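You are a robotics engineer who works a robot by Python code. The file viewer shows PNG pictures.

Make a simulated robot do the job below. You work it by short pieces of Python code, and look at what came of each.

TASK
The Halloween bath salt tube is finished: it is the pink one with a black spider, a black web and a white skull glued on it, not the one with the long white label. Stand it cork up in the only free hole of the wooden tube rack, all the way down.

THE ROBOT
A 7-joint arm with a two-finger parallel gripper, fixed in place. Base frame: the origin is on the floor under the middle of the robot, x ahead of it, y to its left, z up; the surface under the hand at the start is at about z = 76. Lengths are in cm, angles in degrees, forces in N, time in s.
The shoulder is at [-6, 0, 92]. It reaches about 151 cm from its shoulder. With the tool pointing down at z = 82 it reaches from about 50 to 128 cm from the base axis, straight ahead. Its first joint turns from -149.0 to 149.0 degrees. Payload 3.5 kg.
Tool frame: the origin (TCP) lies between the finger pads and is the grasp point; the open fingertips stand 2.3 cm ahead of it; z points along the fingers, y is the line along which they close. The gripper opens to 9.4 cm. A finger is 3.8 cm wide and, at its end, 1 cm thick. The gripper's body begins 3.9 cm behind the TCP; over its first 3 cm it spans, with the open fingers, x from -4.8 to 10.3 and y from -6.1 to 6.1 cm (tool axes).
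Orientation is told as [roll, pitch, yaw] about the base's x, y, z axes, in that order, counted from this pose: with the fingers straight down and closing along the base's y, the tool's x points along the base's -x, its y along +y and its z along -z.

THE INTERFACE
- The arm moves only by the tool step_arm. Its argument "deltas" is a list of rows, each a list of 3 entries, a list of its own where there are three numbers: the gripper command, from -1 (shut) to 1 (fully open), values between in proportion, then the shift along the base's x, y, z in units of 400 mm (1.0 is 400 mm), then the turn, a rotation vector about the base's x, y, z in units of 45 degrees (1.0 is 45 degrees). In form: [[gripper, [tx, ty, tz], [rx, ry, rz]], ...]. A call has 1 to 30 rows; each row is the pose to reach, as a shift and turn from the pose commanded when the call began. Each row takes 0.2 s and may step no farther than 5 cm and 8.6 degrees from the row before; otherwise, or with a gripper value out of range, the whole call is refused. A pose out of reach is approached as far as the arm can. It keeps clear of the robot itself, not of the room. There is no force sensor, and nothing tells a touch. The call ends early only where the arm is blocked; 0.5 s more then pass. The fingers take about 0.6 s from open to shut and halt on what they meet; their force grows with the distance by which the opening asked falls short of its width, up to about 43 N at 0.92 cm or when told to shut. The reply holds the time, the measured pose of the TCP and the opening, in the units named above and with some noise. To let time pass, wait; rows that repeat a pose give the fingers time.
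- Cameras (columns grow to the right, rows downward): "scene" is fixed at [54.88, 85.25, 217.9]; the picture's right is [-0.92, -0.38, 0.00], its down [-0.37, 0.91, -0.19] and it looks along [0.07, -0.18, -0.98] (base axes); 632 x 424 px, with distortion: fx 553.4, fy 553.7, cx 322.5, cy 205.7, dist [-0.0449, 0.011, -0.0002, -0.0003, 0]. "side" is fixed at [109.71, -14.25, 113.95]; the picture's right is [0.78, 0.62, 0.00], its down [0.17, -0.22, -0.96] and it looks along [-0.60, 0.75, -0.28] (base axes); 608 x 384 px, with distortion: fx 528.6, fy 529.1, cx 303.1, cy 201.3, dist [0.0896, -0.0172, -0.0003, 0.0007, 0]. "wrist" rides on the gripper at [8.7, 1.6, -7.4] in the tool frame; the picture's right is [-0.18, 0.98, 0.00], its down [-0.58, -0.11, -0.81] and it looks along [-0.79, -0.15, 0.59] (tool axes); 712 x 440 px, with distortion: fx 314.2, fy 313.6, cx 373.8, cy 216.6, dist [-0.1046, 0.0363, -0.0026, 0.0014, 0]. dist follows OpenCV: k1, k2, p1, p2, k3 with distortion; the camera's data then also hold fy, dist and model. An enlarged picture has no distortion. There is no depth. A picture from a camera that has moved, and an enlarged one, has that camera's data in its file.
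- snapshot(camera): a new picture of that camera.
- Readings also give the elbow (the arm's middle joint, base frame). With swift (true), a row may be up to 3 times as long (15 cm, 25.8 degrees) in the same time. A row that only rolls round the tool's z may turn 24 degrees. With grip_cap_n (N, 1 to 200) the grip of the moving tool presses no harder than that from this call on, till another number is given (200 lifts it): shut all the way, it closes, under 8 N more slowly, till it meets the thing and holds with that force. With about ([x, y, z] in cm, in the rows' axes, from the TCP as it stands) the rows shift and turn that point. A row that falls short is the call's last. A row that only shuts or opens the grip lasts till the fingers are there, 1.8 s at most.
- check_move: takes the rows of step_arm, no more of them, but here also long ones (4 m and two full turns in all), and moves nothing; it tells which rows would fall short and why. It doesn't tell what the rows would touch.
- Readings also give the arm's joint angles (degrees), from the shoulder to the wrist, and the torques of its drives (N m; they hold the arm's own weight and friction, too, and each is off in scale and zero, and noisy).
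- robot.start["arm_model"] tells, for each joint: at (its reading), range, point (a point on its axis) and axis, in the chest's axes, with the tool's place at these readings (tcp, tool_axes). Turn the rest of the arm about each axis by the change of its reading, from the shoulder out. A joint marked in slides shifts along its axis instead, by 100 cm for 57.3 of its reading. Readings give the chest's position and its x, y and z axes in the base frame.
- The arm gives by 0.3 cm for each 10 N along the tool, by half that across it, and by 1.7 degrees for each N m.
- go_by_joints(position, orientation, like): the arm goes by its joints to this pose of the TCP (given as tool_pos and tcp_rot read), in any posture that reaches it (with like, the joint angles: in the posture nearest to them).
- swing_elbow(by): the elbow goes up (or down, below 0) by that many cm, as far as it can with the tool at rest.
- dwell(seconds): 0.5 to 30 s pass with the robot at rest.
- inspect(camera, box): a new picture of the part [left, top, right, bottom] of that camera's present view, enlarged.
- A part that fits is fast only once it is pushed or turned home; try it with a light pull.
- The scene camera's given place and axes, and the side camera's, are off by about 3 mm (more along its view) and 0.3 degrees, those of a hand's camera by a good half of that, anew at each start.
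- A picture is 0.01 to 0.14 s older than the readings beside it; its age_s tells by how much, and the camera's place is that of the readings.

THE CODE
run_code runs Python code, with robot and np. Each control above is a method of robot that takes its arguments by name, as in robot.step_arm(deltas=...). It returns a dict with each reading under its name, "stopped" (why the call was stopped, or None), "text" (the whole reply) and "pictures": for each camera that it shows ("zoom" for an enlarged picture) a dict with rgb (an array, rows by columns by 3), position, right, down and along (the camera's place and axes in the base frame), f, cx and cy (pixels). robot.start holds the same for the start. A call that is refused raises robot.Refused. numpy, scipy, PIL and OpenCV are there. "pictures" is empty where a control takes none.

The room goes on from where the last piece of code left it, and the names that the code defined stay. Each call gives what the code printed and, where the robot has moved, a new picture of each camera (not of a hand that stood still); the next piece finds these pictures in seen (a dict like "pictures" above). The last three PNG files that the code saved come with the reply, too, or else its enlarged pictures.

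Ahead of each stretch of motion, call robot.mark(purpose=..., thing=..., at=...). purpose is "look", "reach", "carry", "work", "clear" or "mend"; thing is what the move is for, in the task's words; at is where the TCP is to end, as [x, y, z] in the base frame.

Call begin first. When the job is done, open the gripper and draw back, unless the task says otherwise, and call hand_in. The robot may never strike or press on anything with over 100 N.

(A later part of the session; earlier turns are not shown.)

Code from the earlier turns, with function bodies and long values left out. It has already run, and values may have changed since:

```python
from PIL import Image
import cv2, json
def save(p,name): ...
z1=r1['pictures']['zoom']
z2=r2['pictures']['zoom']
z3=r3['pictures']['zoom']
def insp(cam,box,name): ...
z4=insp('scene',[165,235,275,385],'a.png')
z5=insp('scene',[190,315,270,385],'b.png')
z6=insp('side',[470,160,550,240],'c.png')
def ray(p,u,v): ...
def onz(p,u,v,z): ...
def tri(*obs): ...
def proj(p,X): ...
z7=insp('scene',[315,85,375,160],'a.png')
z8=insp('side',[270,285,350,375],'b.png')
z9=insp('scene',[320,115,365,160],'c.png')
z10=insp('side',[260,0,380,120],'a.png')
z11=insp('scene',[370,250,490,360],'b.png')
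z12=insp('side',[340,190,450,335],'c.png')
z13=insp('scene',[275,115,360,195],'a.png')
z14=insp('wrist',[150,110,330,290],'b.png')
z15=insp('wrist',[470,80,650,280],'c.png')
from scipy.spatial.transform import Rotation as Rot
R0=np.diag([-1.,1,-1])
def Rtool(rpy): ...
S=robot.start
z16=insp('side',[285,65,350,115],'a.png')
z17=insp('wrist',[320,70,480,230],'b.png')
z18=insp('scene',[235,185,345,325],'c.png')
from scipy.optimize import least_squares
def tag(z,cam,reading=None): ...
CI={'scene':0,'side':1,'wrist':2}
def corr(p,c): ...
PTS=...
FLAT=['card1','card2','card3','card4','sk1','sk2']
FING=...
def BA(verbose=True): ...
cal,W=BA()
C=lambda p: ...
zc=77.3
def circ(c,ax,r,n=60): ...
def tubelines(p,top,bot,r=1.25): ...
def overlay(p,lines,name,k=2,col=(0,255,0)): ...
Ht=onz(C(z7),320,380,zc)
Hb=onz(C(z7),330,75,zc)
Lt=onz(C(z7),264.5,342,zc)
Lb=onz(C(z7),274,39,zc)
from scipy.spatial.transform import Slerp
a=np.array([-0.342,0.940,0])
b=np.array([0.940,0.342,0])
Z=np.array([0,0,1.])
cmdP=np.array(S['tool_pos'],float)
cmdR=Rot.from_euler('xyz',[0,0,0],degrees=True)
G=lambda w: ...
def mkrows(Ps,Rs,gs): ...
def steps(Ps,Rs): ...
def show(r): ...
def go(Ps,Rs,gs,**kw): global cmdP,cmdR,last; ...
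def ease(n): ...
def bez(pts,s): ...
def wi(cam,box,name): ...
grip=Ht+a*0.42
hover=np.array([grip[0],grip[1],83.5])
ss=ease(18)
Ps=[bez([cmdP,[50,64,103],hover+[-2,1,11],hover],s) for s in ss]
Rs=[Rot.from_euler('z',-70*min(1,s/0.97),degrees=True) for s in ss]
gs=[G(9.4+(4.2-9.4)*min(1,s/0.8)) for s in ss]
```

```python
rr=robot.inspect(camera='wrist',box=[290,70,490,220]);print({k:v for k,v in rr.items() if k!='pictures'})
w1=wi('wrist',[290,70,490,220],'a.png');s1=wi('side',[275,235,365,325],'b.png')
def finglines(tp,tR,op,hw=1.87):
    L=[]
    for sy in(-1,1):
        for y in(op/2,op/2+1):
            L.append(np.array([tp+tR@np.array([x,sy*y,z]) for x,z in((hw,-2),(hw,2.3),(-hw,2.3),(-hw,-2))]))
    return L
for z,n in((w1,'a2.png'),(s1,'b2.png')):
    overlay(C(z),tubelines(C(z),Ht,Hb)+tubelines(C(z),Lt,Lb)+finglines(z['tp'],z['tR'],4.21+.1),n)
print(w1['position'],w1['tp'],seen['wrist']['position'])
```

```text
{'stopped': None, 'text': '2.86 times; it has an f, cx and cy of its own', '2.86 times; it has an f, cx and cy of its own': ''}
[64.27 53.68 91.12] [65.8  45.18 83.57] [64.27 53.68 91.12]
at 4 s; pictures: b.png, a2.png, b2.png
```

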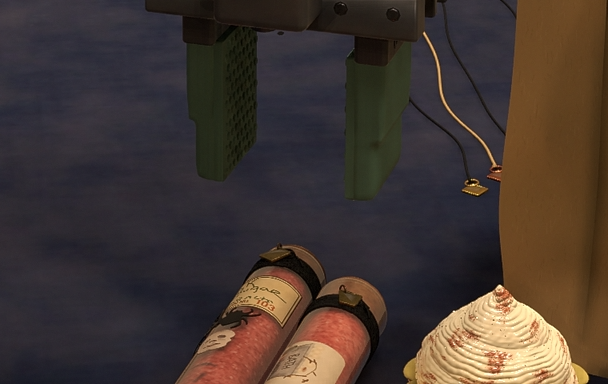

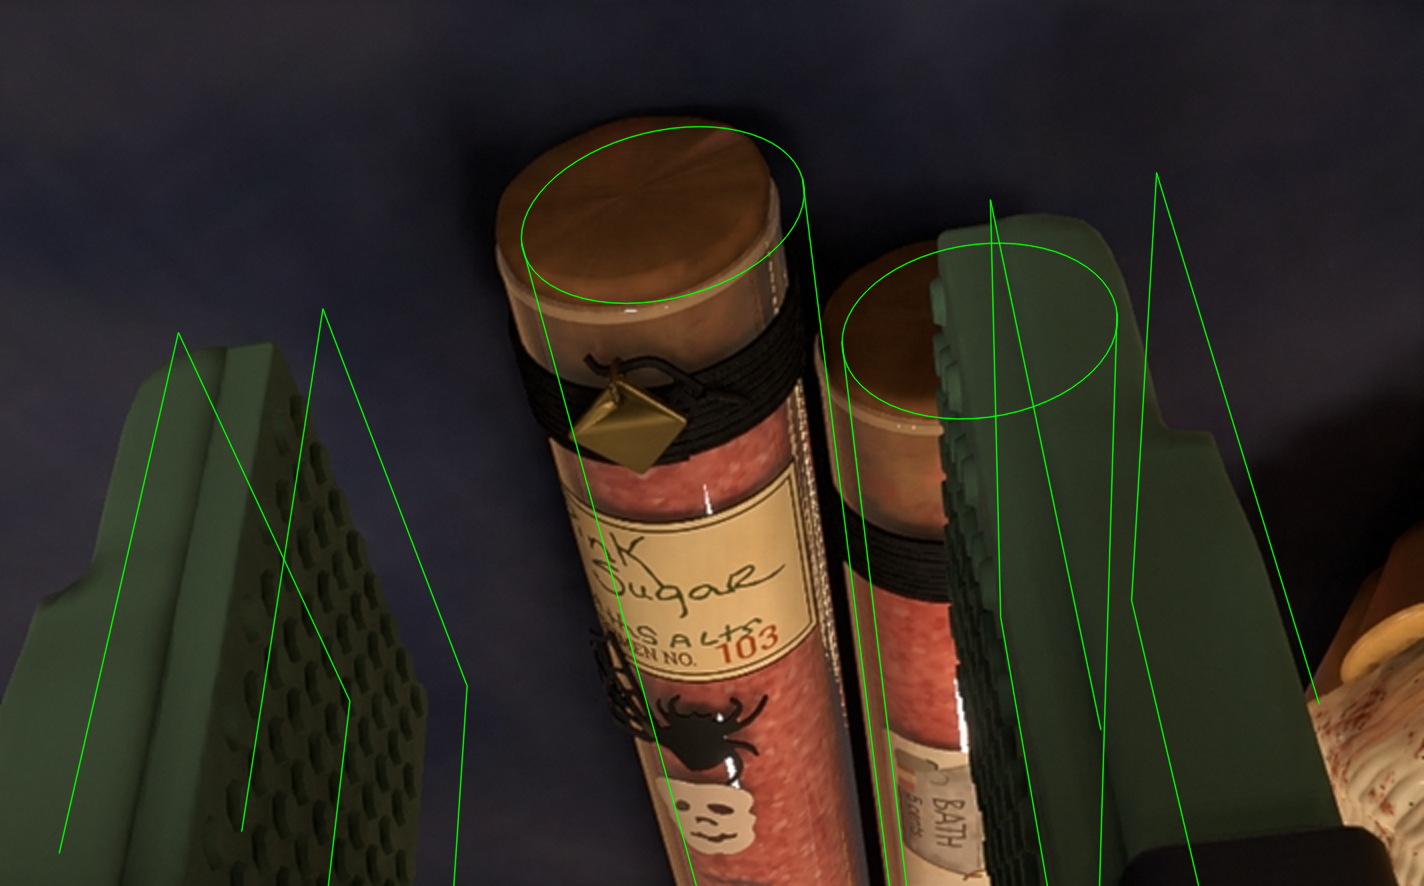

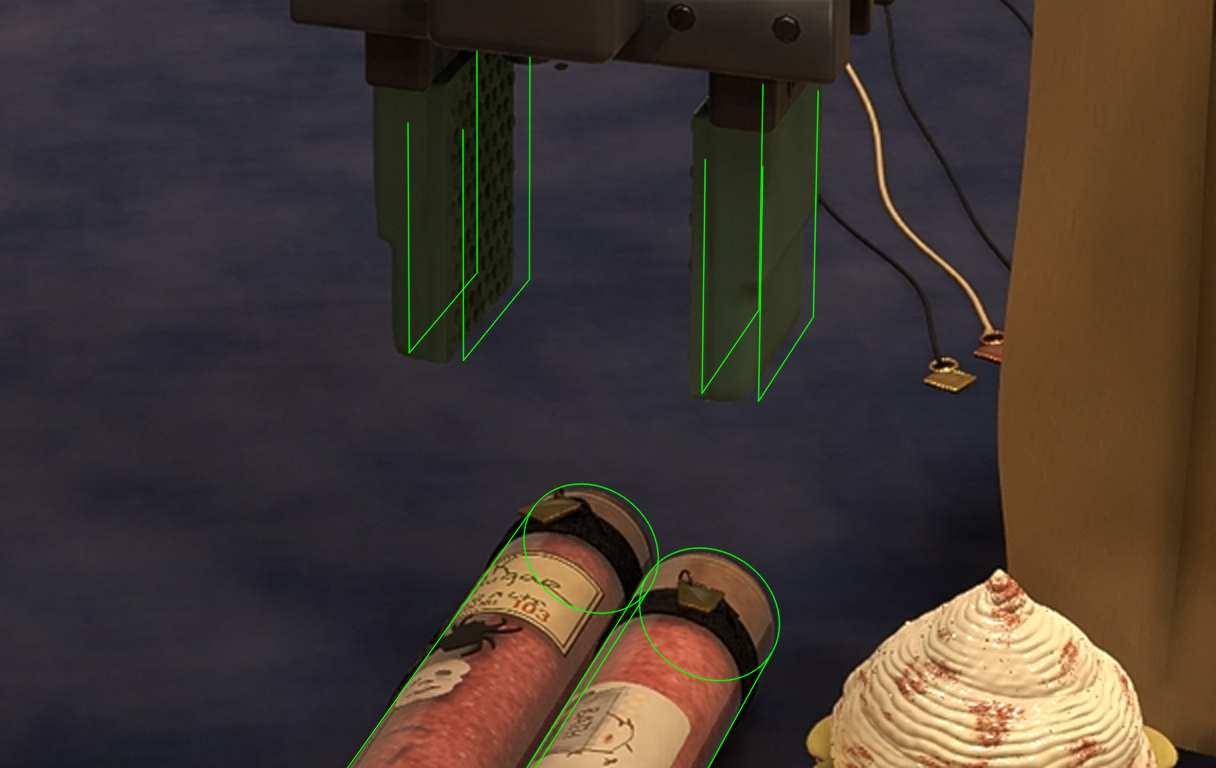

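```python
for i in range(3):
    q=robot.snapshot(camera='wrist');print({k:v for k,v in q.items() if k!='pictures'},q['pictures']['wrist']['position'])
np.set_printoptions(precision=4,suppress=True)
for p in(S['pictures']['wrist'],w1):
    pass
for p,rd in((S['pictures']['wrist'],S),(w1,last)):
    tR=Rtool(rd['tcp_rot']);print(tR.T@(p['position']-np.array(rd['tool_pos'])),tR.T@p['right'],tR.T@p['down'],tR.T@p['along'])
print(last['text'])
save(w1,'a.png')
```

```text
{'stopped': None, 'text': 'taken', 'taken': ''} [64.27 53.68 91.12]
{'stopped': None, 'text': 'taken', 'taken': ''} [64.27 53.68 91.12]
{'stopped': None, 'text': 'taken', 'taken': ''} [64.27 53.68 91.12]
[ 8.653  1.787 -7.458] [-0.1842  0.9829 -0.0003] [-0.5785 -0.1087 -0.8084] [-0.7946 -0.1487  0.5887]
[ 8.5158  1.4397 -7.55  ] [-0.1835  0.983   0.0011] [-0.5812 -0.1076 -0.8066] [-0.7928 -0.1486  0.5911]
time_s: 4.5
tool_pos: [65.8, 45.18, 83.57]
tcp_rot: [0.0, 0.0, -70.2]
opening: 4.21
joint angles: [-32.1, 96.1, 8.8, 9.1, 0.0, -96.1, 102.2]
joint torques: [-3.48, 31.99, 4.59, 2.93, 0.16, -0.47, -0.35]
elbow: [57.33, 39.54, 99.76]
joints allow a turn about the tool's z of: [70.0, -270.0]
chest position: [-5.96, 0.11, 91.83]
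chest axes: [[1.0, 0.0, 0.0003], [0.0, 1.0, -0.0009], [-0.0003, 0.0009, 1.0]]
at 4 s; pictures: a.png
```

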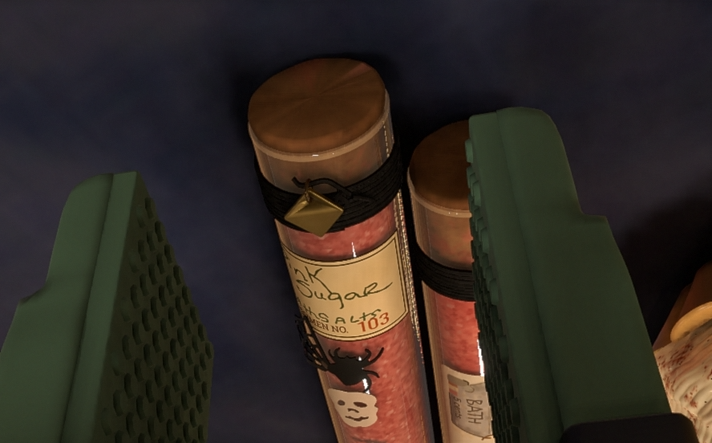

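```python
np.set_printoptions(precision=2,suppress=True)
for z in(z1,z4,z5,z7,z9,z11,z13,z18,z2,z3,z6,z8,z10,z12,z16,z14,z15,z17): z['stop']=0
w1['stop']=1;s1['stop']=1
M0=np.array([[-0.1839,0.983,0],[-0.5798,-0.1082,-0.8075],[-0.7937,-0.1487,0.5899]]).T
U,_,Vt=np.linalg.svd(M0);M0=U@Vt;m0=np.array([8.7,1.6,-7.4])
STOPS=[(S,S['pictures']['wrist']),(last,w1)]
PTS.update({'st1':[(w1,320,236),(z9,362,277)],'st2':[(w1,285,217),(z9,380,294),(s1,260,255)],'st3':[(w1,343,210),(z9,341,293),(s1,290,255)],
 'lb1':[(w1,396,230),(z9,312,253),(s1,301,296)],'lb2':[(w1,410,318),(z9,315,174),(s1,283,327)],
 'skull':[(z7,335,222),(z8,259,129),(w1,352,407)],'spider':[(w1,349,371),(z9,367,138),(s1,234,318)],
 'corkH':[(w1,319,98),(z9,346,349)]})
PTS['chy'].append((s1,475,190))
FING+=[(w1,1,-1,2.105,136,171),(w1,-1,-1,2.105,213,345),(w1,1,1,2.105,469,117),(s1,-1,-1,2.105,224,181),(s1,1,-1,2.105,257,143),(s1,-1,1,2.105,345,197)]
def toolpose(i,T):
    rd=STOPS[i][0];return np.array(rd['tool_pos'])+T[i,:3],Rot.from_rotvec(np.radians(T[i,3:])).as_matrix()@Rtool(rd['tcp_rot'])
def corr2(p,c,T):
    if p['cam']!='wrist': return corr(p,c)
    tp,tR=toolpose(p['stop'],T);q=dict(p);q['position']=tp+tR@m0;q['right'],q['down'],q['along']=(tR@M0).T
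    return corr(q,c)
def BA(verbose=True,only=None):
    names=list(PTS);X0=np.array([tri(*PTS[n])[0] for n in names]);ns=len(STOPS)
    sig=np.array([[.3,.3,.5,.3,.3,.3]]*2+[[.2,.2,.25,.2,.2,.2]])
    def res(x,det=False):
        c=x[:18].reshape(3,6);hw,tz,zt,dy=x[18:22];T=x[22:22+6*ns].reshape(-1,6);X=x[22+6*ns:].reshape(-1,3)
        r=list((c/sig).ravel())+[(hw-1.85)/.1,(tz-2.3)/.05,(zt-76.05)/.3,dy/.1];D={};cache={}
        r+=list((T/np.array([.12]*3+[.12]*3)).ravel())
        for i,(rd,wp) in enumerate(STOPS):
            tp,tR=toolpose(i,T);e=tp+tR@m0-wp['position'];r+=list(e/.12);D['stop%d'%i]=(tp.round(2),Rot.from_matrix(tR@R0).as_euler('xyz',degrees=True).round(2),e.round(2))
            r+=list(Rot.from_matrix(tR@M0@np.array([wp['right'],wp['down'],wp['along']])).as_rotvec(degrees=True)/.12)
        def C(p):
            if id(p) not in cache: cache[id(p)]=corr2(p,c,T)
            return cache[id(p)]
        for n,P in zip(names,X):
            for p,u,v in PTS[n]:
                e=(proj(C(p),P)[0]-[u,v]);s=1.5 if p['cam']!='wrist' else 2.5
                r+=list(e/s);D.setdefault(n,[]).append(e.round(1).tolist())
            if n in FLAT: r.append((P[2]-zt)/.03)
        for i,(p,sx,sy,h,u,v) in enumerate(FING):
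            tp,tR=toolpose(p['stop'],T)
            P=tp+tR@np.array([sx*hw,sy*(h+dy),tz]);e=proj(C(p),P)[0]-[u,v];r+=list(e/(3 if p['cam']=='wrist' else 2));D['f%d'%i]=e.round(1).tolist()
        return D if det else np.array(r)
    s=least_squares(res,np.r_[np.zeros(18),1.85,2.3,76.05,0,np.zeros(6*ns),X0.ravel()],loss='soft_l1',f_scale=2,max_nfev=30)
    c=s.x[:18].reshape(3,6);T=s.x[22:22+6*ns].reshape(-1,6);W=dict(zip(names,s.x[22+6*ns:].reshape(-1,3)))
    if verbose:
        print(c,s.x[18:22],s.cost);D=res(s.x,True)
        for n in D: print(n,W.get(n,''),D[n])
    return c,T,W
cal,T,W=BA()
C=lambda p:corr2(p,cal,T)
zc=77.28
Ht=onz(C(z7),320,380,zc);Hb=onz(C(z7),330,74,zc);Lt=onz(C(z7),264.5,342,zc);Lb=onz(C(z7),274,38,zc);print(Ht,Hb,Lt,Lb)
tp,tR=toolpose(1,T)
for z,n in((w1,'a2.png'),(s1,'b2.png')):
    overlay(C(z),tubelines(C(z),Ht,Hb)+tubelines(C(z),Lt,Lb)+finglines(tp,tR,4.21+.1,1.85),n)
print('in tool',tR.T@(Ht-tp),tR.T@(Hb-tp),tR.T@(Lt-tp))
```

```text
[[-0.16  0.01  0.27 -0.08 -0.26  0.11]
 [ 0.04 -0.12  0.03  0.1  -0.09  0.04]
 [-0.18  0.04 -0.18 -0.02 -0.03  0.12]] [ 1.83  2.31 76.06  0.07] 16.507958562217482
stop0  (array([ 39.94,  78.91, 104.66]), array([-0.09,  0.05, -0.02]), array([-0.02, -0.08, -0.02]))
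stop1  (array([65.74, 45.04, 83.63]), array([ -0.01,   0.06, -70.17]), array([ 0.03,  0.09, -0.09]))
hole [ 73.63 103.25  84.08] [[-0.7, -0.1], [-0.8, 0.1]]
c3 [83.68 92.96 92.31] [[0.7, 0.1], [0.3, -0.0]]
c2 [86.97 89.55 92.36] [[0.4, 0.1], [0.2, -0.0]]
c1 [90.33 86.02 92.33] [[0.3, 0.1], [0.2, -0.0]]
cl1 [76.89 99.91 92.18] [[-0.0, -0.0], [-0.0, 0.0]]
cl2 [80.27 96.42 92.18] [[0.5, 0.1], [0.5, -0.1]]
lc1 [78.19 79.45 77.71] [[-0.0, -0.2], [-0.5, 0.4], [1.3, 1.3]]
lc2 [75.36 82.27 77.66] [[0.9, -0.3], [0.4, 0.2], [1.1, 0.6]]
bc [ 67.96 102.69  77.02] [[-1.0, -0.0], [-1.1, 0.1]]
skull [67.82 37.71 78.35] [[0.6, 0.7], [-1.0, -0.1], [3.1, 0.0]]
bag1 [73.53 46.51 91.02] [[-0.3, 0.0], [-0.4, -0.0]]
bag2 [78.11 47.71 91.16] [[-0.5, 0.0], [-0.6, -0.0]]
bag3 [75.81 56.97 90.99] [[-0.2, 0.0], [-0.2, -0.0]]
card1 [53.75 83.21 76.06] [[0.9, 0.5], [0.5, -0.4]]
card2 [58.98 88.42 76.06] [[-0.4, 0.1], [-0.0, 0.2]]
card3 [68.23 79.28 76.06] [[-0.6, -0.1], [-0.2, 0.3]]
card4 [62.94 74.01 76.06] [[1.0, -0.3], [0.2, -0.5]]
sk1 [62.5  77.09 76.06] [[0.0, 0.0], [0.0, -0.0]]
sk2 [65.06 79.6  76.06] [[-0.3, -0.4], [-0.2, 0.0]]
cho [65.3  59.15 76.1 ] [[-0.3, -0.7], [1.4, -0.4], [1.3, -0.1]]
chy [65.27 57.46 75.98] [[-3.0, -0.9], [0.1, 0.4], [0.8, 0.9], [0.2, -0.7]]
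tr1 [77.45 69.48 77.2 ] [[0.5, 0.1], [-1.1, -1.0], [0.8, -0.3]]
tr2 [72.52 64.68 77.15] [[0.3, -0.4], [1.2, -0.0]]
tr4 [69.7  77.25 77.03] [[0.4, 0.5], [-0.3, 1.4], [0.1, 0.4]]
st1 [66.04 43.03 78.73] [[-1.6, -0.1], [-0.9, -0.2]]
st2 [65.38 43.25 78.58] [[-0.9, -0.3], [-0.1, -0.4], [0.5, 0.0]]
st3 [66.37 43.67 78.72] [[0.2, 0.0], [0.5, -0.0], [0.5, 0.1]]
lb1 [67.62 42.67 77.92] [[0.2, 1.4], [0.6, 0.6], [0.8, 0.5]]
lb2 [68.45 40.48 77.96] [[-0.2, -1.7], [-0.6, -0.6], [-0.7, -0.5]]
spider [67.41 39.13 78.49] [[1.3, 0.0], [-0.1, 0.3], [-0.9, -0.1]]
corkH [65.79 44.61 76.92] [[-0.1, -0.0], [-0.1, -0.0]]
f0  [-0.9, -1.2]
f1  [-0.1, -2.7]
f2  [0.8, 0.6]
f3  [-2.5, 0.4]
f4  [-0.3, 0.2]
f5  [1.5, -1.0]
f6  [-1.3, 0.7]
f7  [1.4, -0.7]
f8  [-1.1, 4.8]
f9  [-0.4, -0.1]
f10  [0.8, 0.3]
f11  [0.2, -1.5]
f12  [0.6, 1.1]
[65.72 44.81 77.28] [70.93 30.51 77.28] [68.83 44.08 77.28] [74.1  29.82 77.28]
in tool [-0.22 -0.1   6.34] [-15.44  -0.05   6.33] [-1.97  2.58  6.34]
at 4 s; pictures: a2.png, b2.png
```

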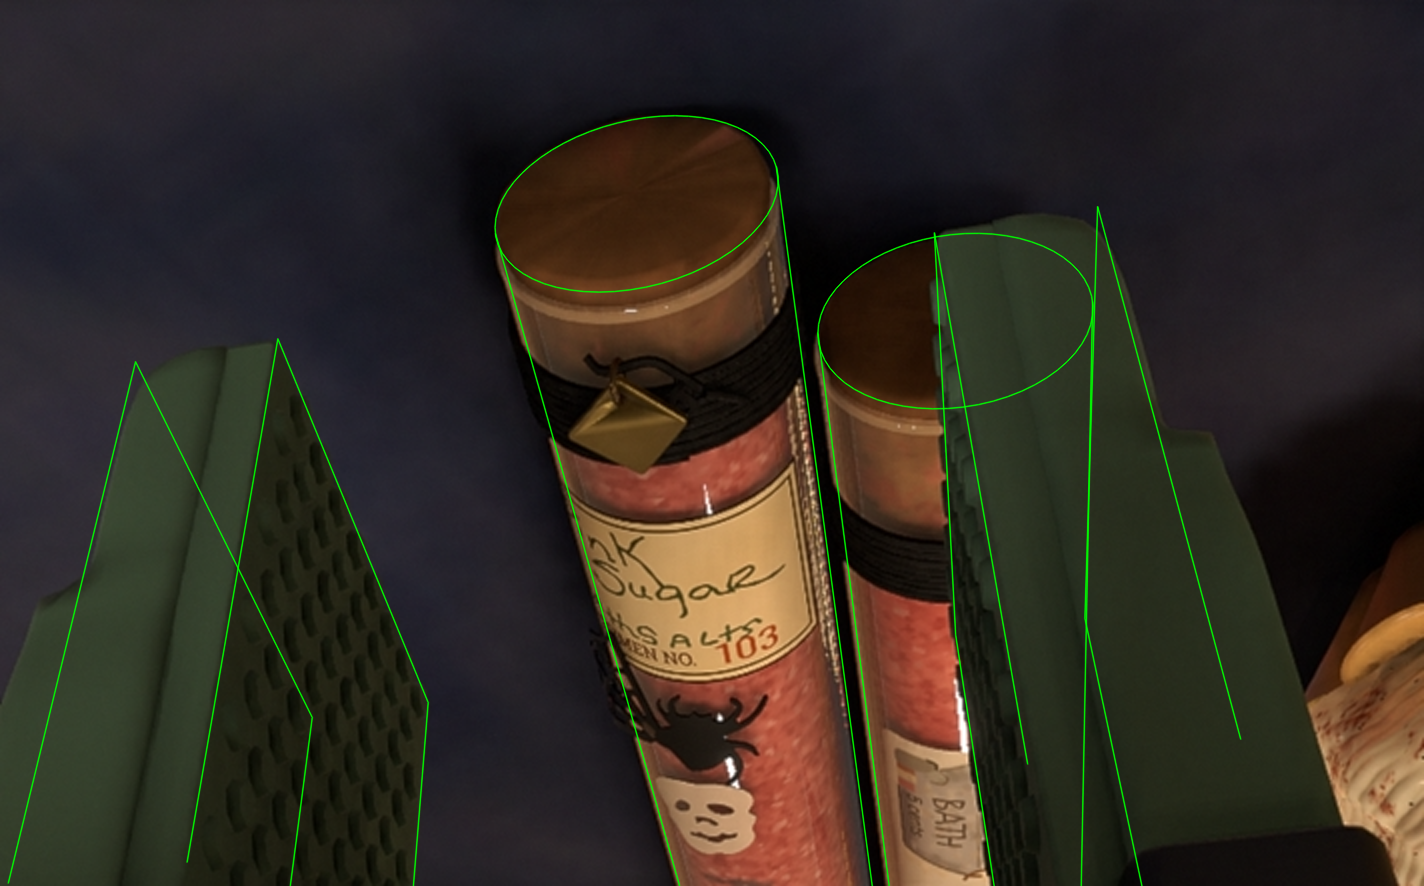

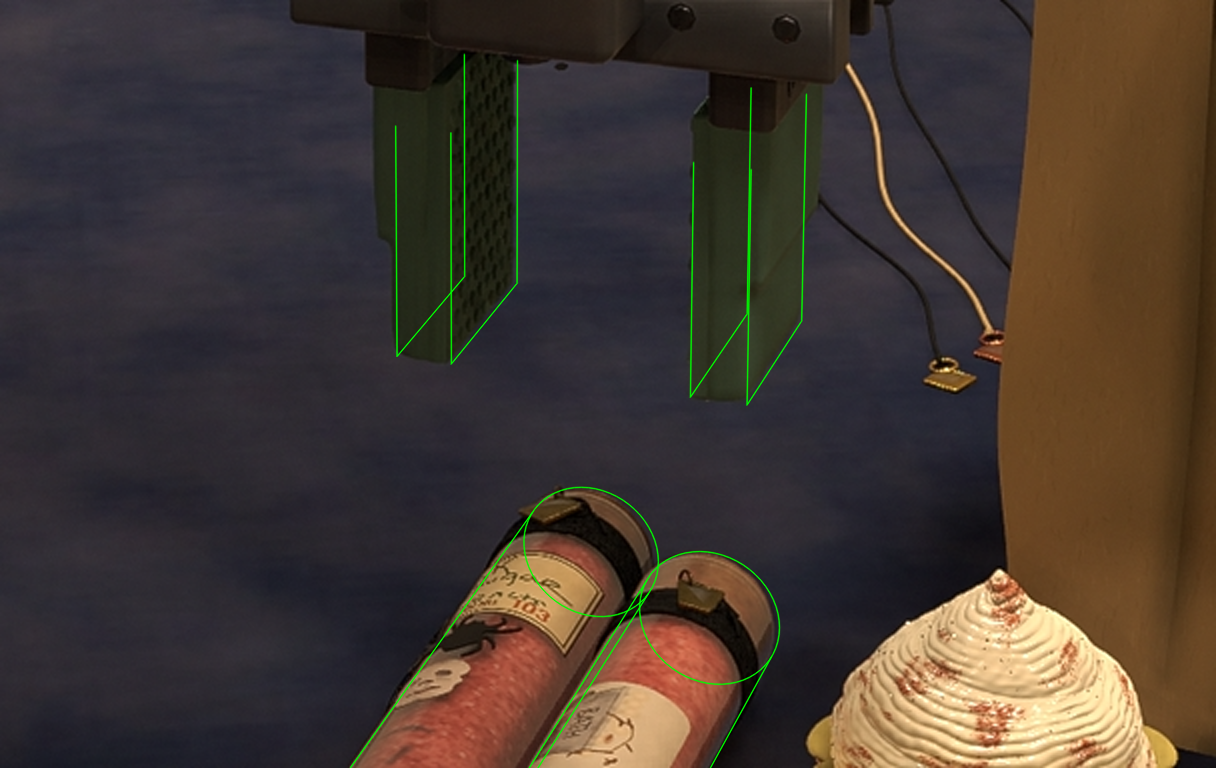

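```python
del PTS['corkH']
d=a*0.15-b*0.15;tgt=cmdP+d+[0,0,-4.97]
ss=ease(6)
Ps=[cmdP+d*min(1,s*2.5)+Z*(-4.97*s) for s in ss];Rs=[cmdR]*6;gs=[G(4.2)]*6
r=go(Ps,Rs,gs)
w2=wi('wrist',[290,90,490,240],'a.png');s2=wi('side',[275,255,365,345],'b.png')
```

```text
{'stopped': None, 'time_s': 6.2, 'tool_pos': [65.59, 45.22, 78.81], 'tcp_rot': [0.0, 0.0, -70.2], 'opening': 4.21, 'joint angles': [-32.2, 92.8, 8.7, 8.9, 0.0, -92.9, 102.4], 'joint torques': [-3.74, 30.38, 1.52, 0.82, 0.19, -0.41, -0.22]}
at 6 s; pictures: scene, wrist, side, a.png, b.png
```

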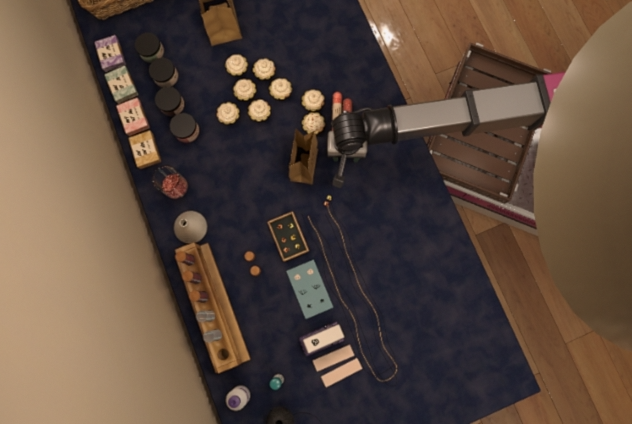

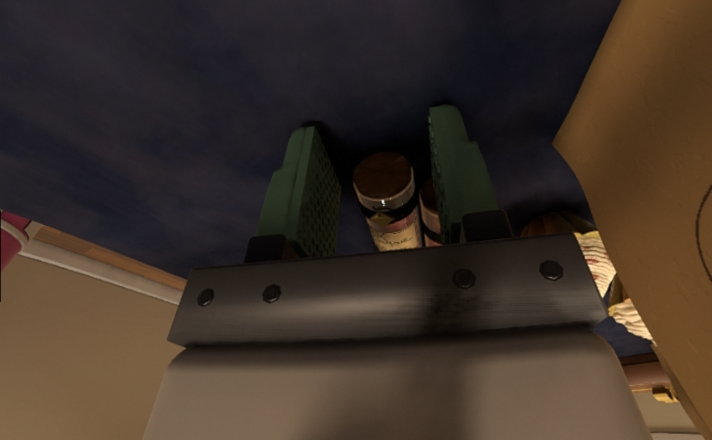

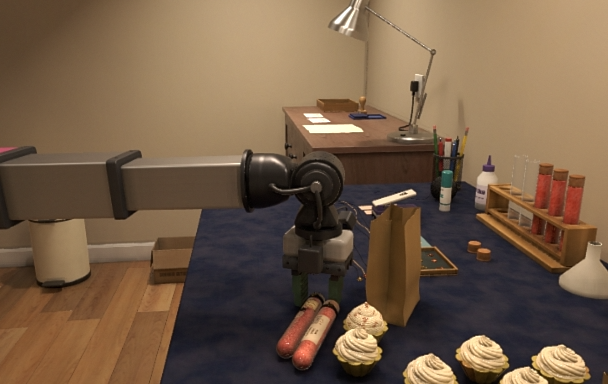

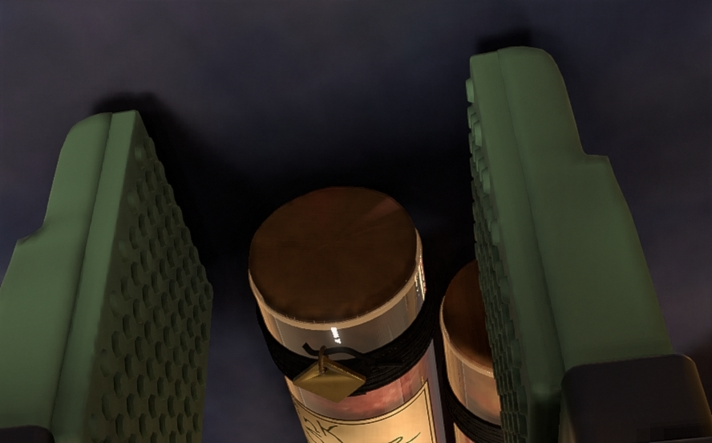

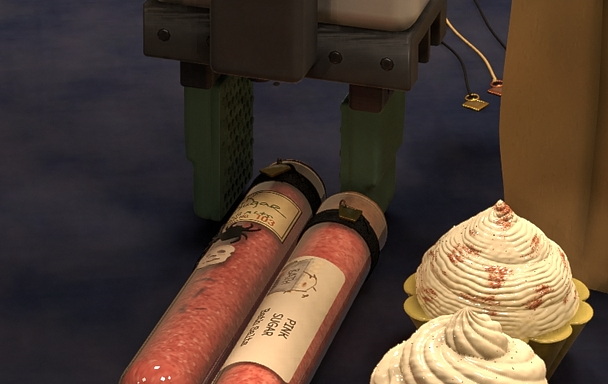

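```python
r=go([cmdP],[cmdR],[-1],grip_cap_n=38)
if 2.0<r['opening']<2.8:
    robot.mark(purpose='carry',thing='Halloween bath salt tube',at=[74.8,103.9,92.7])
    ss=ease(6);P0=cmdP.copy()
    Ps=[P0+Z*5*s-b*1.0*s for s in ss]
    r=go(Ps,[cmdR]*6,[-1]*6)
w3=wi('wrist',[290,90,490,240],'a.png');s3=wi('side',[255,235,375,375],'b.png')
```

```text
{'stopped': None, 'time_s': 7.1, 'tool_pos': [65.54, 45.22, 78.8], 'tcp_rot': [0.0, -0.1, -70.2], 'opening': 2.63, 'joint angles': [-32.3, 92.8, 8.7, 8.9, -0.1, -92.9, 102.4], 'joint torques': [-2.95, 31.33, 1.94, 1.27, 0.16, -0.33, -0.31]}
{'stopped': None, 'time_s': 8.6, 'tool_pos': [64.37, 44.93, 83.75], 'tcp_rot': [-0.2, -0.2, -70.1], 'opening': 2.67, 'joint angles': [-32.4, 96.2, 8.5, 8.7, -0.1, -96.3, 102.5], 'joint torques': [-4.51, 30.58, 4.58, 3.31, 0.07, -0.57, -0.32]}
at 9 s; pictures: scene, wrist, side, a.png, b.png
```

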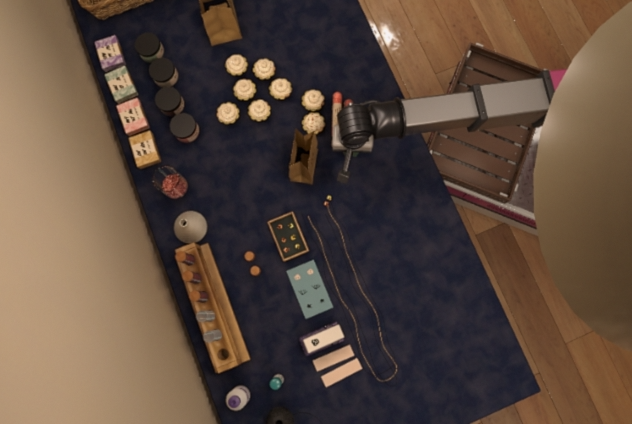

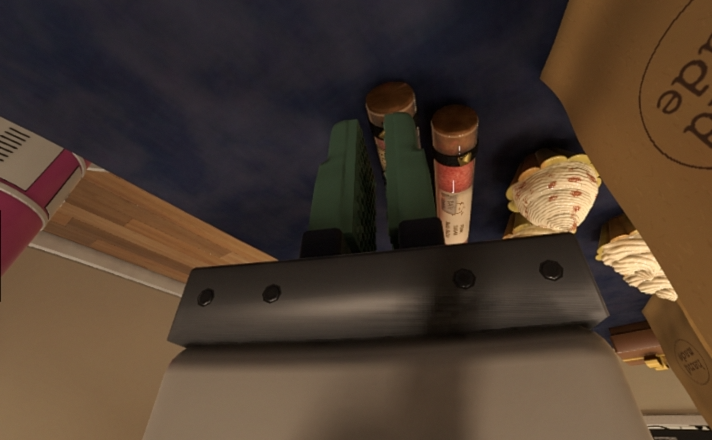

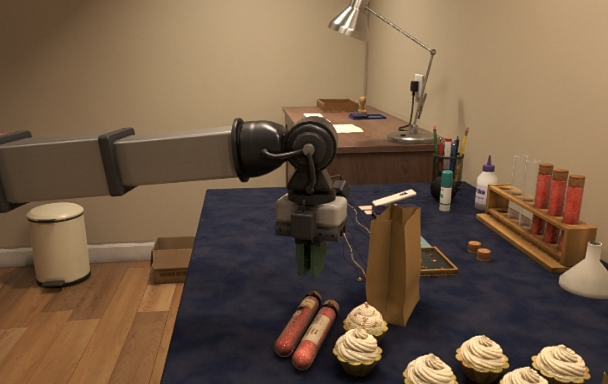

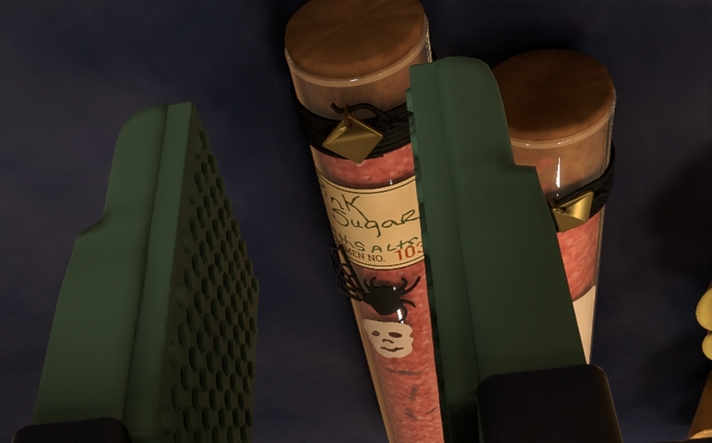

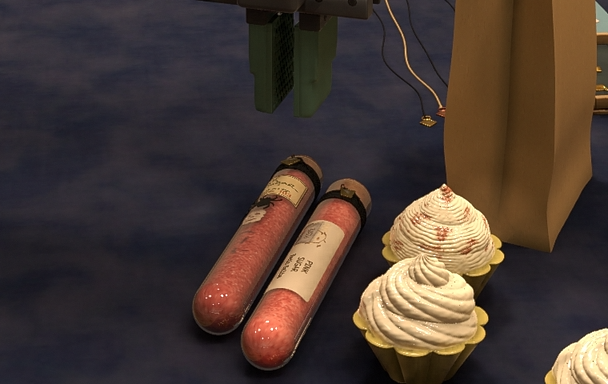

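```python
rd3=last
w4=wi('wrist',[310,60,510,210],'a.png');s4=wi('side',[265,280,355,375],'b.png');c4=wi('scene',[315,85,375,160],'c.png')
print(w3['position'],w4['position'],w3['age_s'],w4['age_s'])
STOPS.append((rd3,w4));w4['stop']=2
T=np.vstack([T,np.zeros(6)]);T[2,:3]=0.5*((w4['position']-Rtool(rd3['tcp_rot'])@m0)-np.array(rd3['tool_pos']));print(T[2])
for z,n in((w4,'a2.png'),(s4,'b2.png'),(c4,'c2.png')):
    overlay(C(z),tubelines(C(z),Ht,Hb)+tubelines(C(z),Lt,Lb),n)
print(rd3['text'])
```

```text
[63.07 53.45 91.15] [63.1  53.48 91.29] 0.048 0.039
[ 0.09 -0.1   0.09  0.    0.    0.  ]
time_s: 8.6
tool_pos: [64.37, 44.93, 83.75]
tcp_rot: [-0.2, -0.2, -70.1]
opening: 2.67
joint angles: [-32.4, 96.2, 8.5, 8.7, -0.1, -96.3, 102.5]
joint torques: [-4.51, 30.58, 4.58, 3.31, 0.07, -0.57, -0.32]
elbow: [56.28, 39.93, 99.97]
joints allow a turn about the tool's z of: [70.0, -270.0]
chest position: [-5.97, 0.11, 91.83]
chest axes: [[1.0, 0.0, 0.0003], [0.0, 1.0, -0.0009], [-0.0003, 0.0009, 1.0]]
at 9 s; pictures: a2.png, b2.png, c2.png
```

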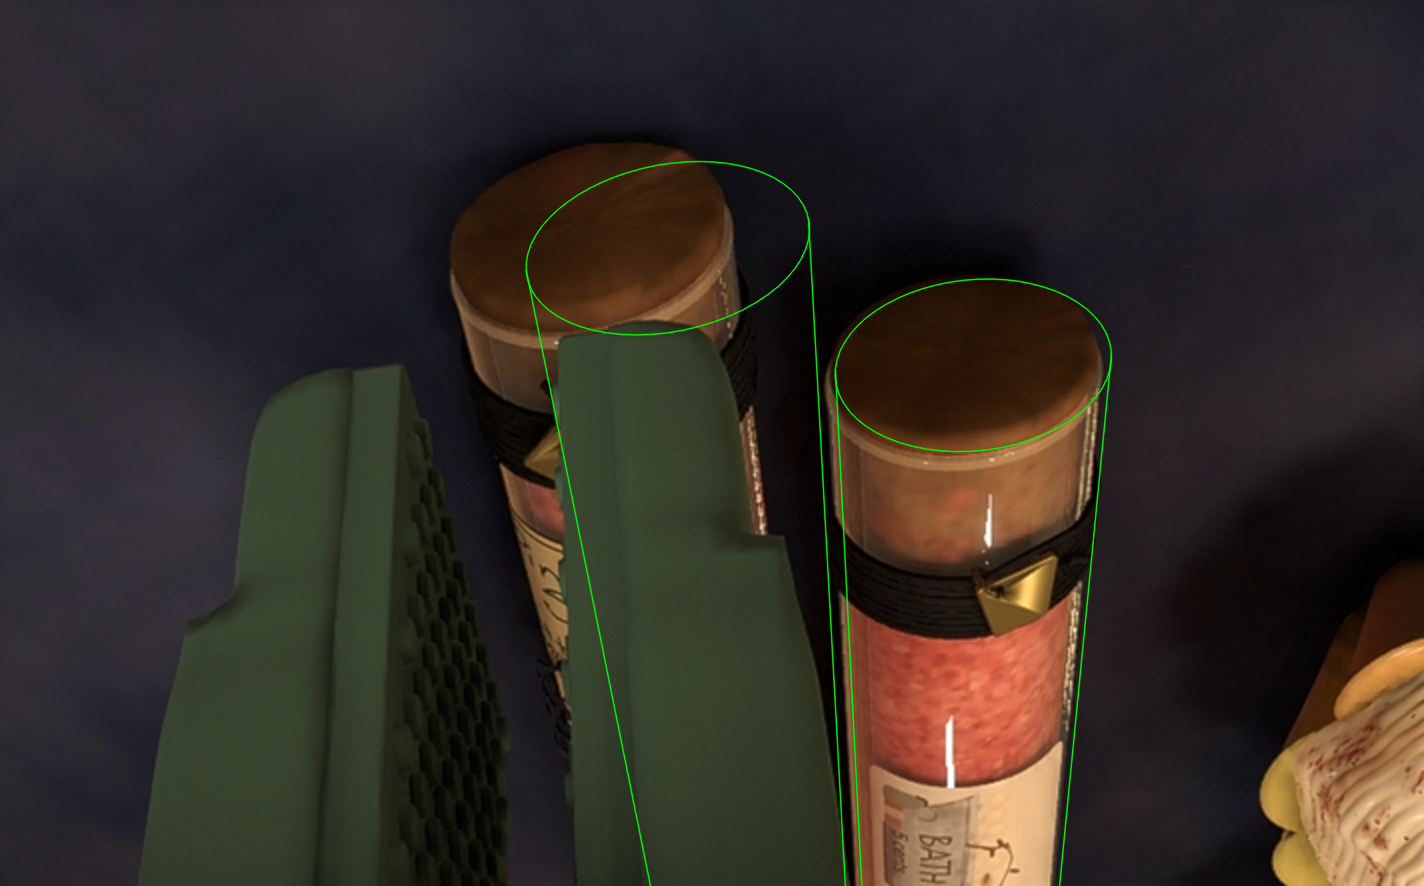

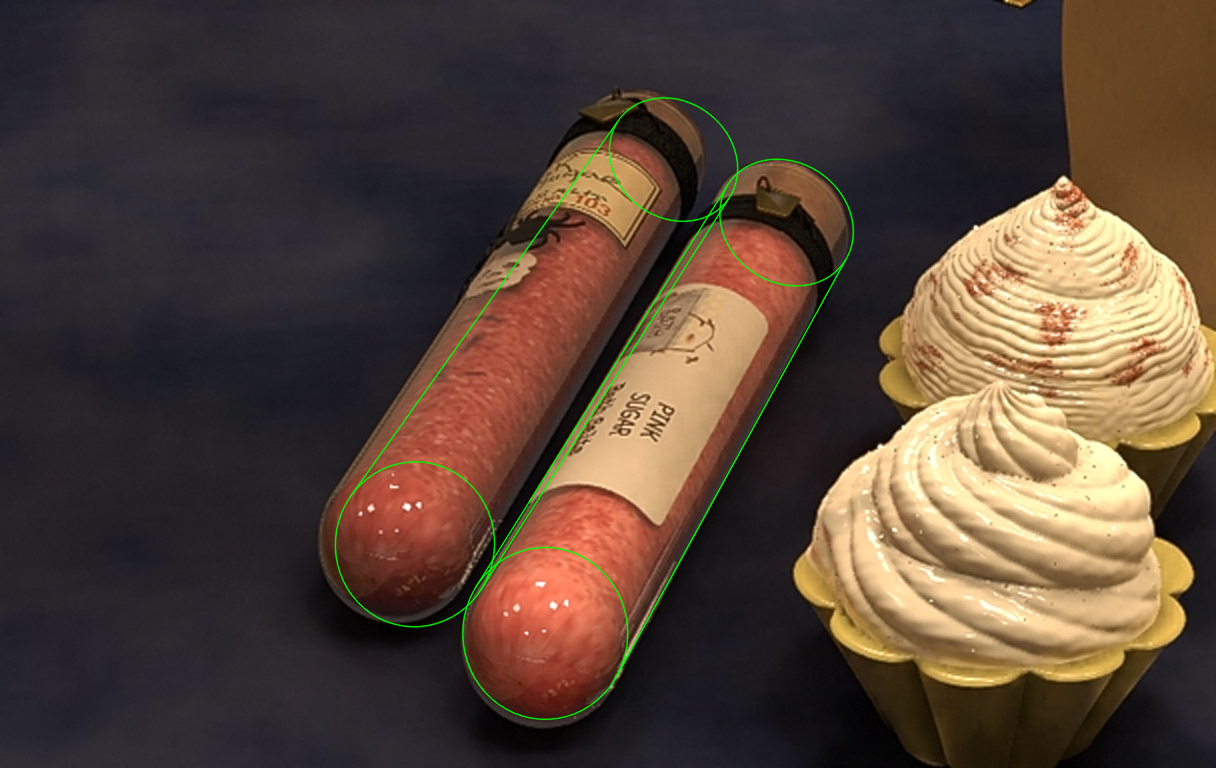

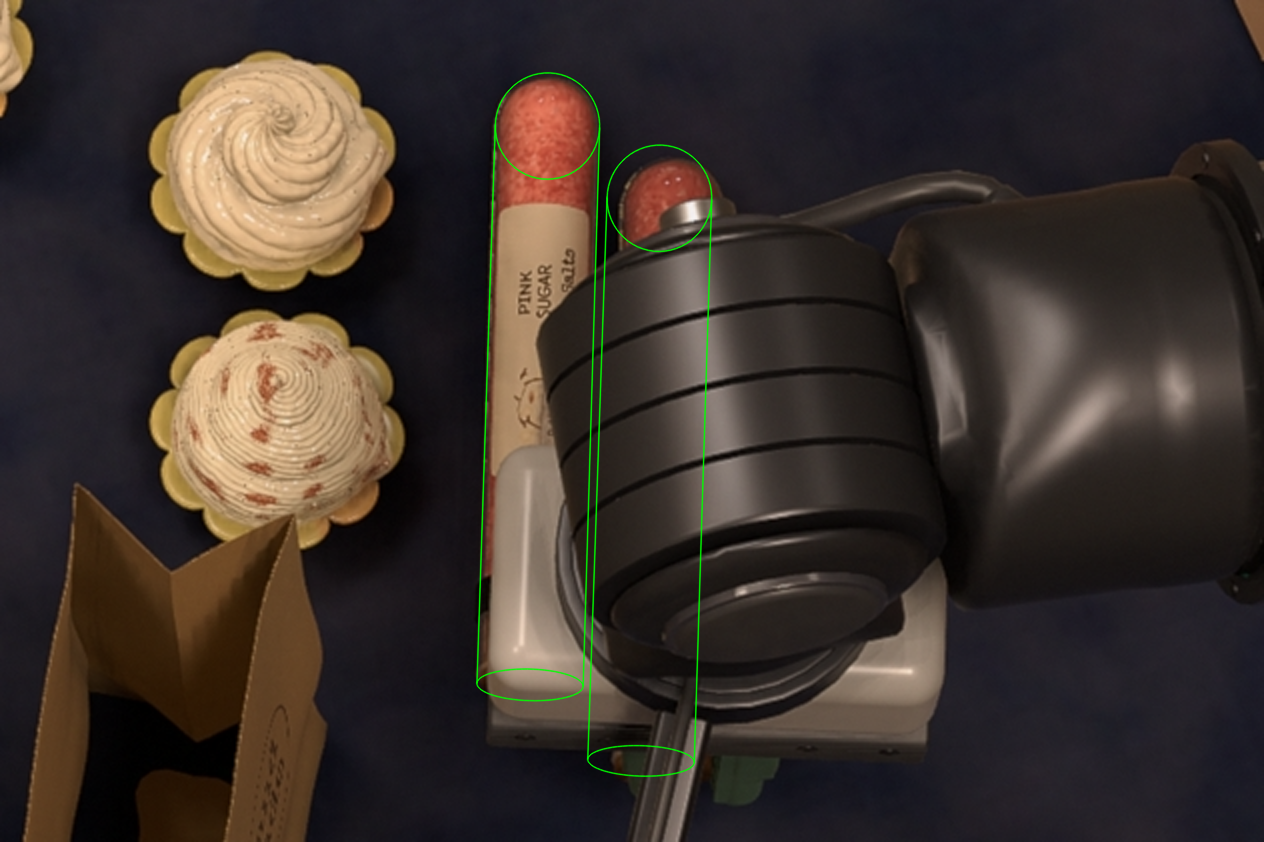

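```python
aH=(Ht-Hb)/np.linalg.norm(Ht-Hb)
def axial(p,u,v,top,ax,r):
    # axial place (from cork top) of the point where a pixel's ray meets the cylinder
    o,d=ray(C(p),u,v);oo=o-top;op=oo-ax*(oo@ax);dp=d-ax*(d@ax)
    A=dp@dp;B=2*op@dp;Cc=op@op-r*r;t=(-B-np.sqrt(B*B-4*A*Cc))/(2*A);return -((o+t*d-top)@ax)
for n,(u,v,r_) in dict(rim=(315,157,1.25),band0=(280,190,1.37),band0b=(370,180,1.37),band1=(345,228,1.37),stud1=(320,236,1.5),label0=(330,260,1.25),label1=(335,340,1.25),web0=(300,318,1.45),spider0=(350,348,1.3),skull1=(357,427,1.25)).items():
    print(n,round(axial(w1,u,v,Ht,aH,r_),2))
# new pose: labelled cork fixes the wrist picture
print('L in w4',onz(C(w4),483,181,77.28),'L model',Lt,'H in w4',onz(C(w4),294,118,77.28))
off=Lt-onz(C(w4),483,181,77.28)
Ht2=onz(C(w4),294,118,77.28)+off
Hb2=onz(C(c4),336,79,77.28);print(Ht2,Hb2,np.linalg.norm(Ht2-Hb2),np.degrees(np.arctan2(*(Ht2-Hb2)[1::-1])))
overlay(C(s4),tubelines(C(s4),Ht2,Hb2),'b2.png')
z20=insp('side',[355,150,475,225],'a.png');z21=insp('scene',[215,315,365,424],'c.png');tag(z20,'side');tag(z21,'scene')
```

```text
rim 0.25
band0 0.94
band0b 0.97
band1 1.77
stud1 1.77
label0 2.6
label1 4.94
web0 4.45
spider0 5.09
skull1 8.08
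L in w4 [68.8  44.06 77.28] L model [68.83 44.08 77.28] H in w4 [65.04 44.78 77.28]
[65.07 44.79 77.28] [70.57 30.64 77.28] 15.189629392646408 111.23908033457788
a.png 5.13 times; it has an f, cx and cy of its own 2711.2 -265.5 262.5 (384, 608, 3)
c.png 3.81 times; it has an f, cx and cy of its own 2107.7 440.8 -416.9 (421, 632, 3)
at 9 s; pictures: b2.png, a.png, c.png
```

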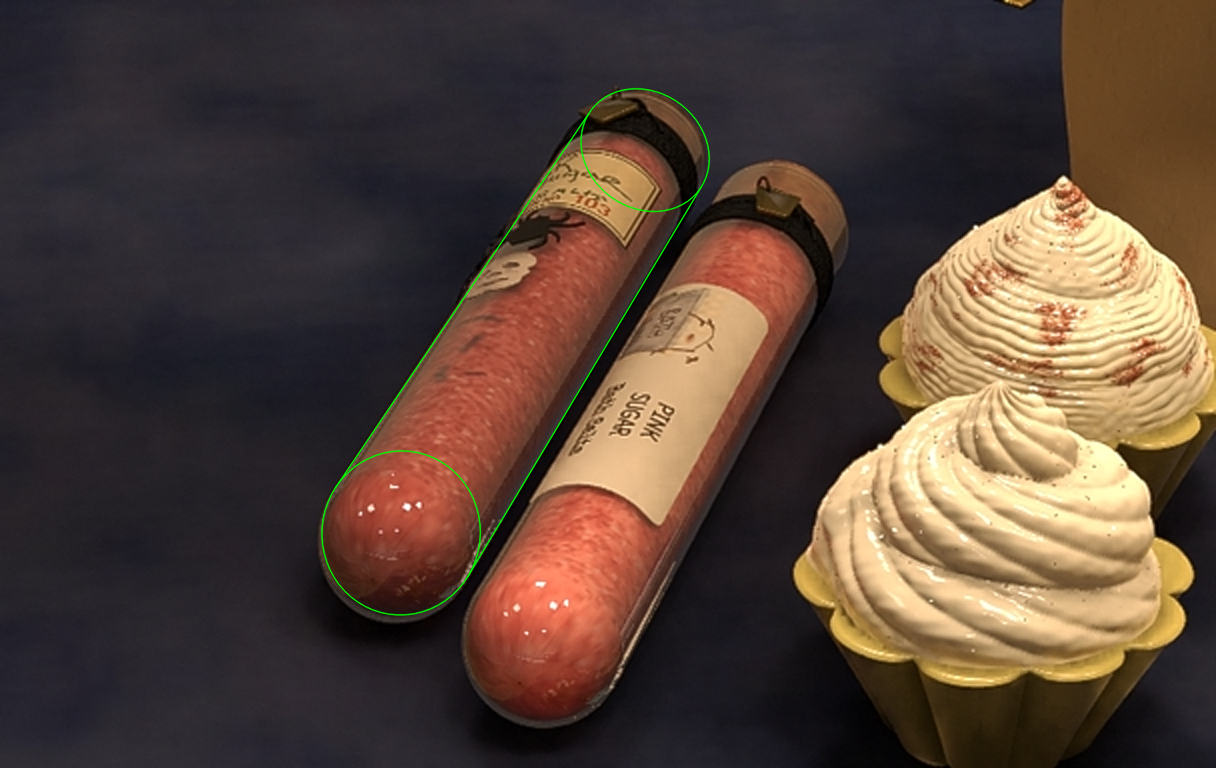

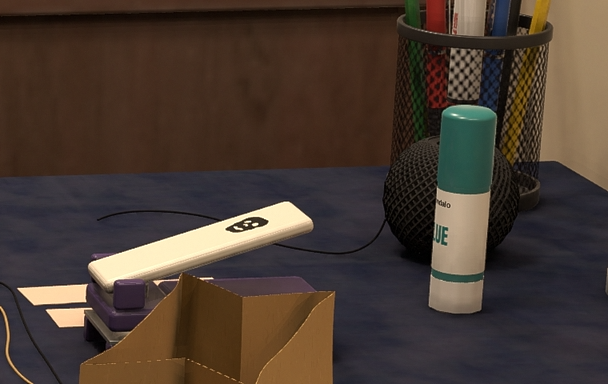

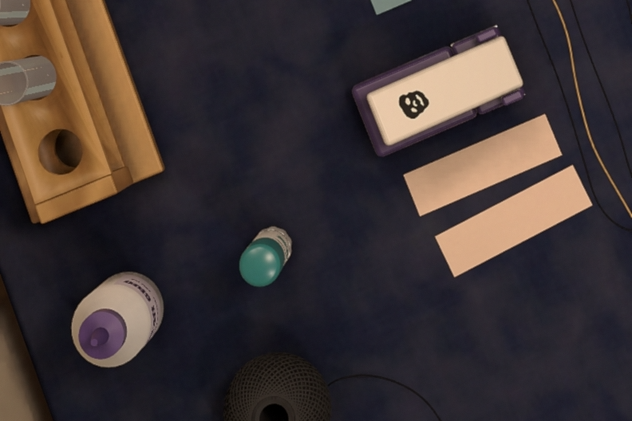

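```python
print('glue stick top',tri((C(z21),260,265),(C(z20),469,109)),'punch',tri((C(z21),414,104),(C(z20),247,225)),tri((C(z21),369,94),(C(z20),313,222)),tri((C(z21),387,145),(C(z20),288,202)))
print('glue bottle tip',tri((C(z21),92,343),(C(z3),241,43)))
am=S['arm_model'];ch=np.array(S['chest position']);chR=np.array(S['chest axes']).T
def FK(q,allp=False):
    Tm=np.eye(4);fr=[]
    for i in range(7):
        ax=np.array(am['axis'][i]);ax=ax/np.linalg.norm(ax);pt=np.array(am['point'][i]);dq=q[i]-am['at'][i];M=np.eye(4)
        if am['slides'][i]: M[:3,3]=ax*dq*100/57.3
        else:
            Rm=Rot.from_rotvec(ax*np.radians(dq)).as_matrix();M[:3,:3]=Rm;M[:3,3]=pt-Rm@pt
        Tm=Tm@M;fr.append(Tm.copy())
    p=ch+chR@(Tm[:3,:3]@np.array(am['tcp'])+Tm[:3,3]);Rr=chR@Tm[:3,:3]@np.array(am['tool_axes']).T
    return (p,Rr,fr) if allp else (p,Rr)
def IK(p,Rm,q0):
    def f(x):
        q=[x[0],x[1],x[2],x[2]+.25,x[3],x[4],x[5]];P,Rr=FK(q);return np.r_[P-p,Rot.from_matrix(Rr@Rm.T).as_rotvec(degrees=True)]
    s=least_squares(f,[q0[0],q0[1],q0[2],q0[4],q0[5],q0[6]]);x=s.x;return np.array([x[0],x[1],x[2],x[2]+.25,x[3],x[4],x[5]]),s.cost
print(FK(last['joint angles']))
def Rplace(phi,th):
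    h=np.array([np.cos(np.radians(phi)),np.sin(np.radians(phi)),0]);t=np.radians(th)
    z=h*np.cos(t)-Z*np.sin(t);x=Z*np.cos(t)+h*np.sin(t);return np.array([x,np.cross(z,x),z]).T
for phi in(25,32,65):
  for zz in(88.5,97):
    h=np.array([np.cos(np.radians(phi)),np.sin(np.radians(phi)),0]);P=W['hole']*[1,1,0]-h*1.65+Z*zz
    print(phi,zz,IK(P,Rplace(phi,14),[-55,92,20,20,120,30,60] if phi<50 else [-55,92,20,20,40,-20,140]))
```

```text
glue stick top (array([ 59.55, 104.46,  85.71]), [0.04, 0.04]) punch (array([54.56, 92.48, 81.8 ]), [0.04, 0.04]) (array([57.46, 92.99, 82.32]), [0.03, 0.03]) (array([55.13, 95.36, 82.37]), [0.09, 0.09])
glue bottle tip (array([ 66.68, 111.63,  89.19]), [0.11, 0.11])
(array([64.58, 44.74, 83.8 ]), array([[-0.34,  0.94, -0.  ],
       [ 0.94,  0.34, -0.  ],
       [-0.  , -0.  , -1.  ]]))
25 88.5 (array([-56.6 ,  90.37,  17.16,  17.41, 115.93,  34.43,  67.95]), np.float64(1.255556678013936e-27))
25 97 (array([-56.6 ,  94.62,  17.27,  17.52, 121.17,  36.46,  61.51]), np.float64(1.7062533834535528e-27))
32 88.5 (array([-55.6 ,  90.38,  16.87,  17.12, 122.52,  27.44,  60.35]), np.float64(2.4923171600691237e-18))
32 97 (array([-55.6 ,  94.66,  16.97,  17.22, 128.88,  29.94,  53.09]), np.float64(6.051719194709135e-28))
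65 88.5 (array([-50.33,  90.38,  16.63,  16.88,  44.73, -20.43, 133.51]), np.float64(3.754820111975248e-26))
65 97 (array([-50.33,  94.7 ,  16.74,  16.99,  37.7 , -23.69, 141.09]), np.float64(1.2725095523144309e-26))
at 9 s; pictures: none, as the robot has not moved
```

```python
a2=(Ht2-Hb2)/np.linalg.norm(Ht2-Hb2);b2=np.array([a2[1],-a2[0],0])
g2=Ht2+a2*0.2-[0.05,0.03,0];g2[2]=78.53
R2=Rot.from_euler('z',-68.7,degrees=True)
end=g2-b2*2.1+a2*0.6
print(cmdP,g2,end)
robot.mark(purpose='mend',thing='Halloween bath salt tube',at=[float(x) for x in end])
ss=ease(7);P0=cmdP.copy();sl=Slerp([0,1],Rot.concatenate([cmdR,R2]))
Ps=[P0+(g2-P0)*[1,1,0]*min(1,s*2.2)+Z*(g2[2]-P0[2])*s for s in ss];Rs=[sl(min(1,s*2.2)) for s in ss]
r=go(Ps,Rs,[G(4.0)]*7,grip_cap_n=200)
if r['stopped'] is None and r['opening']>3.7:
    r=go([cmdP],[cmdR],[G(2.1)])
    if 2.3<r['opening']<3.0:
        ss=ease(6)
        r=go([g2+(end-g2)*s for s in ss],[cmdR]*6,[G(2.1)]*6)
```

```text
[64.45 44.81 83.53] [64.95 44.95 78.53] [62.77 44.75 78.53]
{'stopped': None, 'time_s': 11.2, 'tool_pos': [64.96, 44.86, 78.56], 'tcp_rot': [-0.1, -0.2, -68.7], 'opening': 4.02, 'joint angles': [-32.3, 92.6, 8.5, 8.8, 0.0, -92.8, 101.0], 'joint torques': [-4.38, 32.04, 2.06, 1.46, 0.2, -0.36, -0.33]}
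{'stopped': None, 'time_s': 11.7, 'tool_pos': [64.98, 44.85, 78.54], 'tcp_rot': [-0.1, -0.3, -68.7], 'opening': 2.65, 'joint angles': [-32.3, 92.6, 8.5, 8.8, -0.1, -92.8, 100.9], 'joint torques': [-4.19, 31.71, 1.85, 1.28, 0.08, -0.49, -0.28]}
{'stopped': None, 'time_s': 13.1, 'tool_pos': [62.85, 44.84, 78.6], 'tcp_rot': [-0.1, -0.2, -68.7], 'opening': 2.65, 'joint angles': [-33.0, 92.8, 8.0, 8.2, 0.0, -92.9, 101.7], 'joint torques': [-3.98, 30.57, 2.5, 1.92, 0.1, -0.5, -0.17]}
at 13 s; pictures: scene, wrist, side
```

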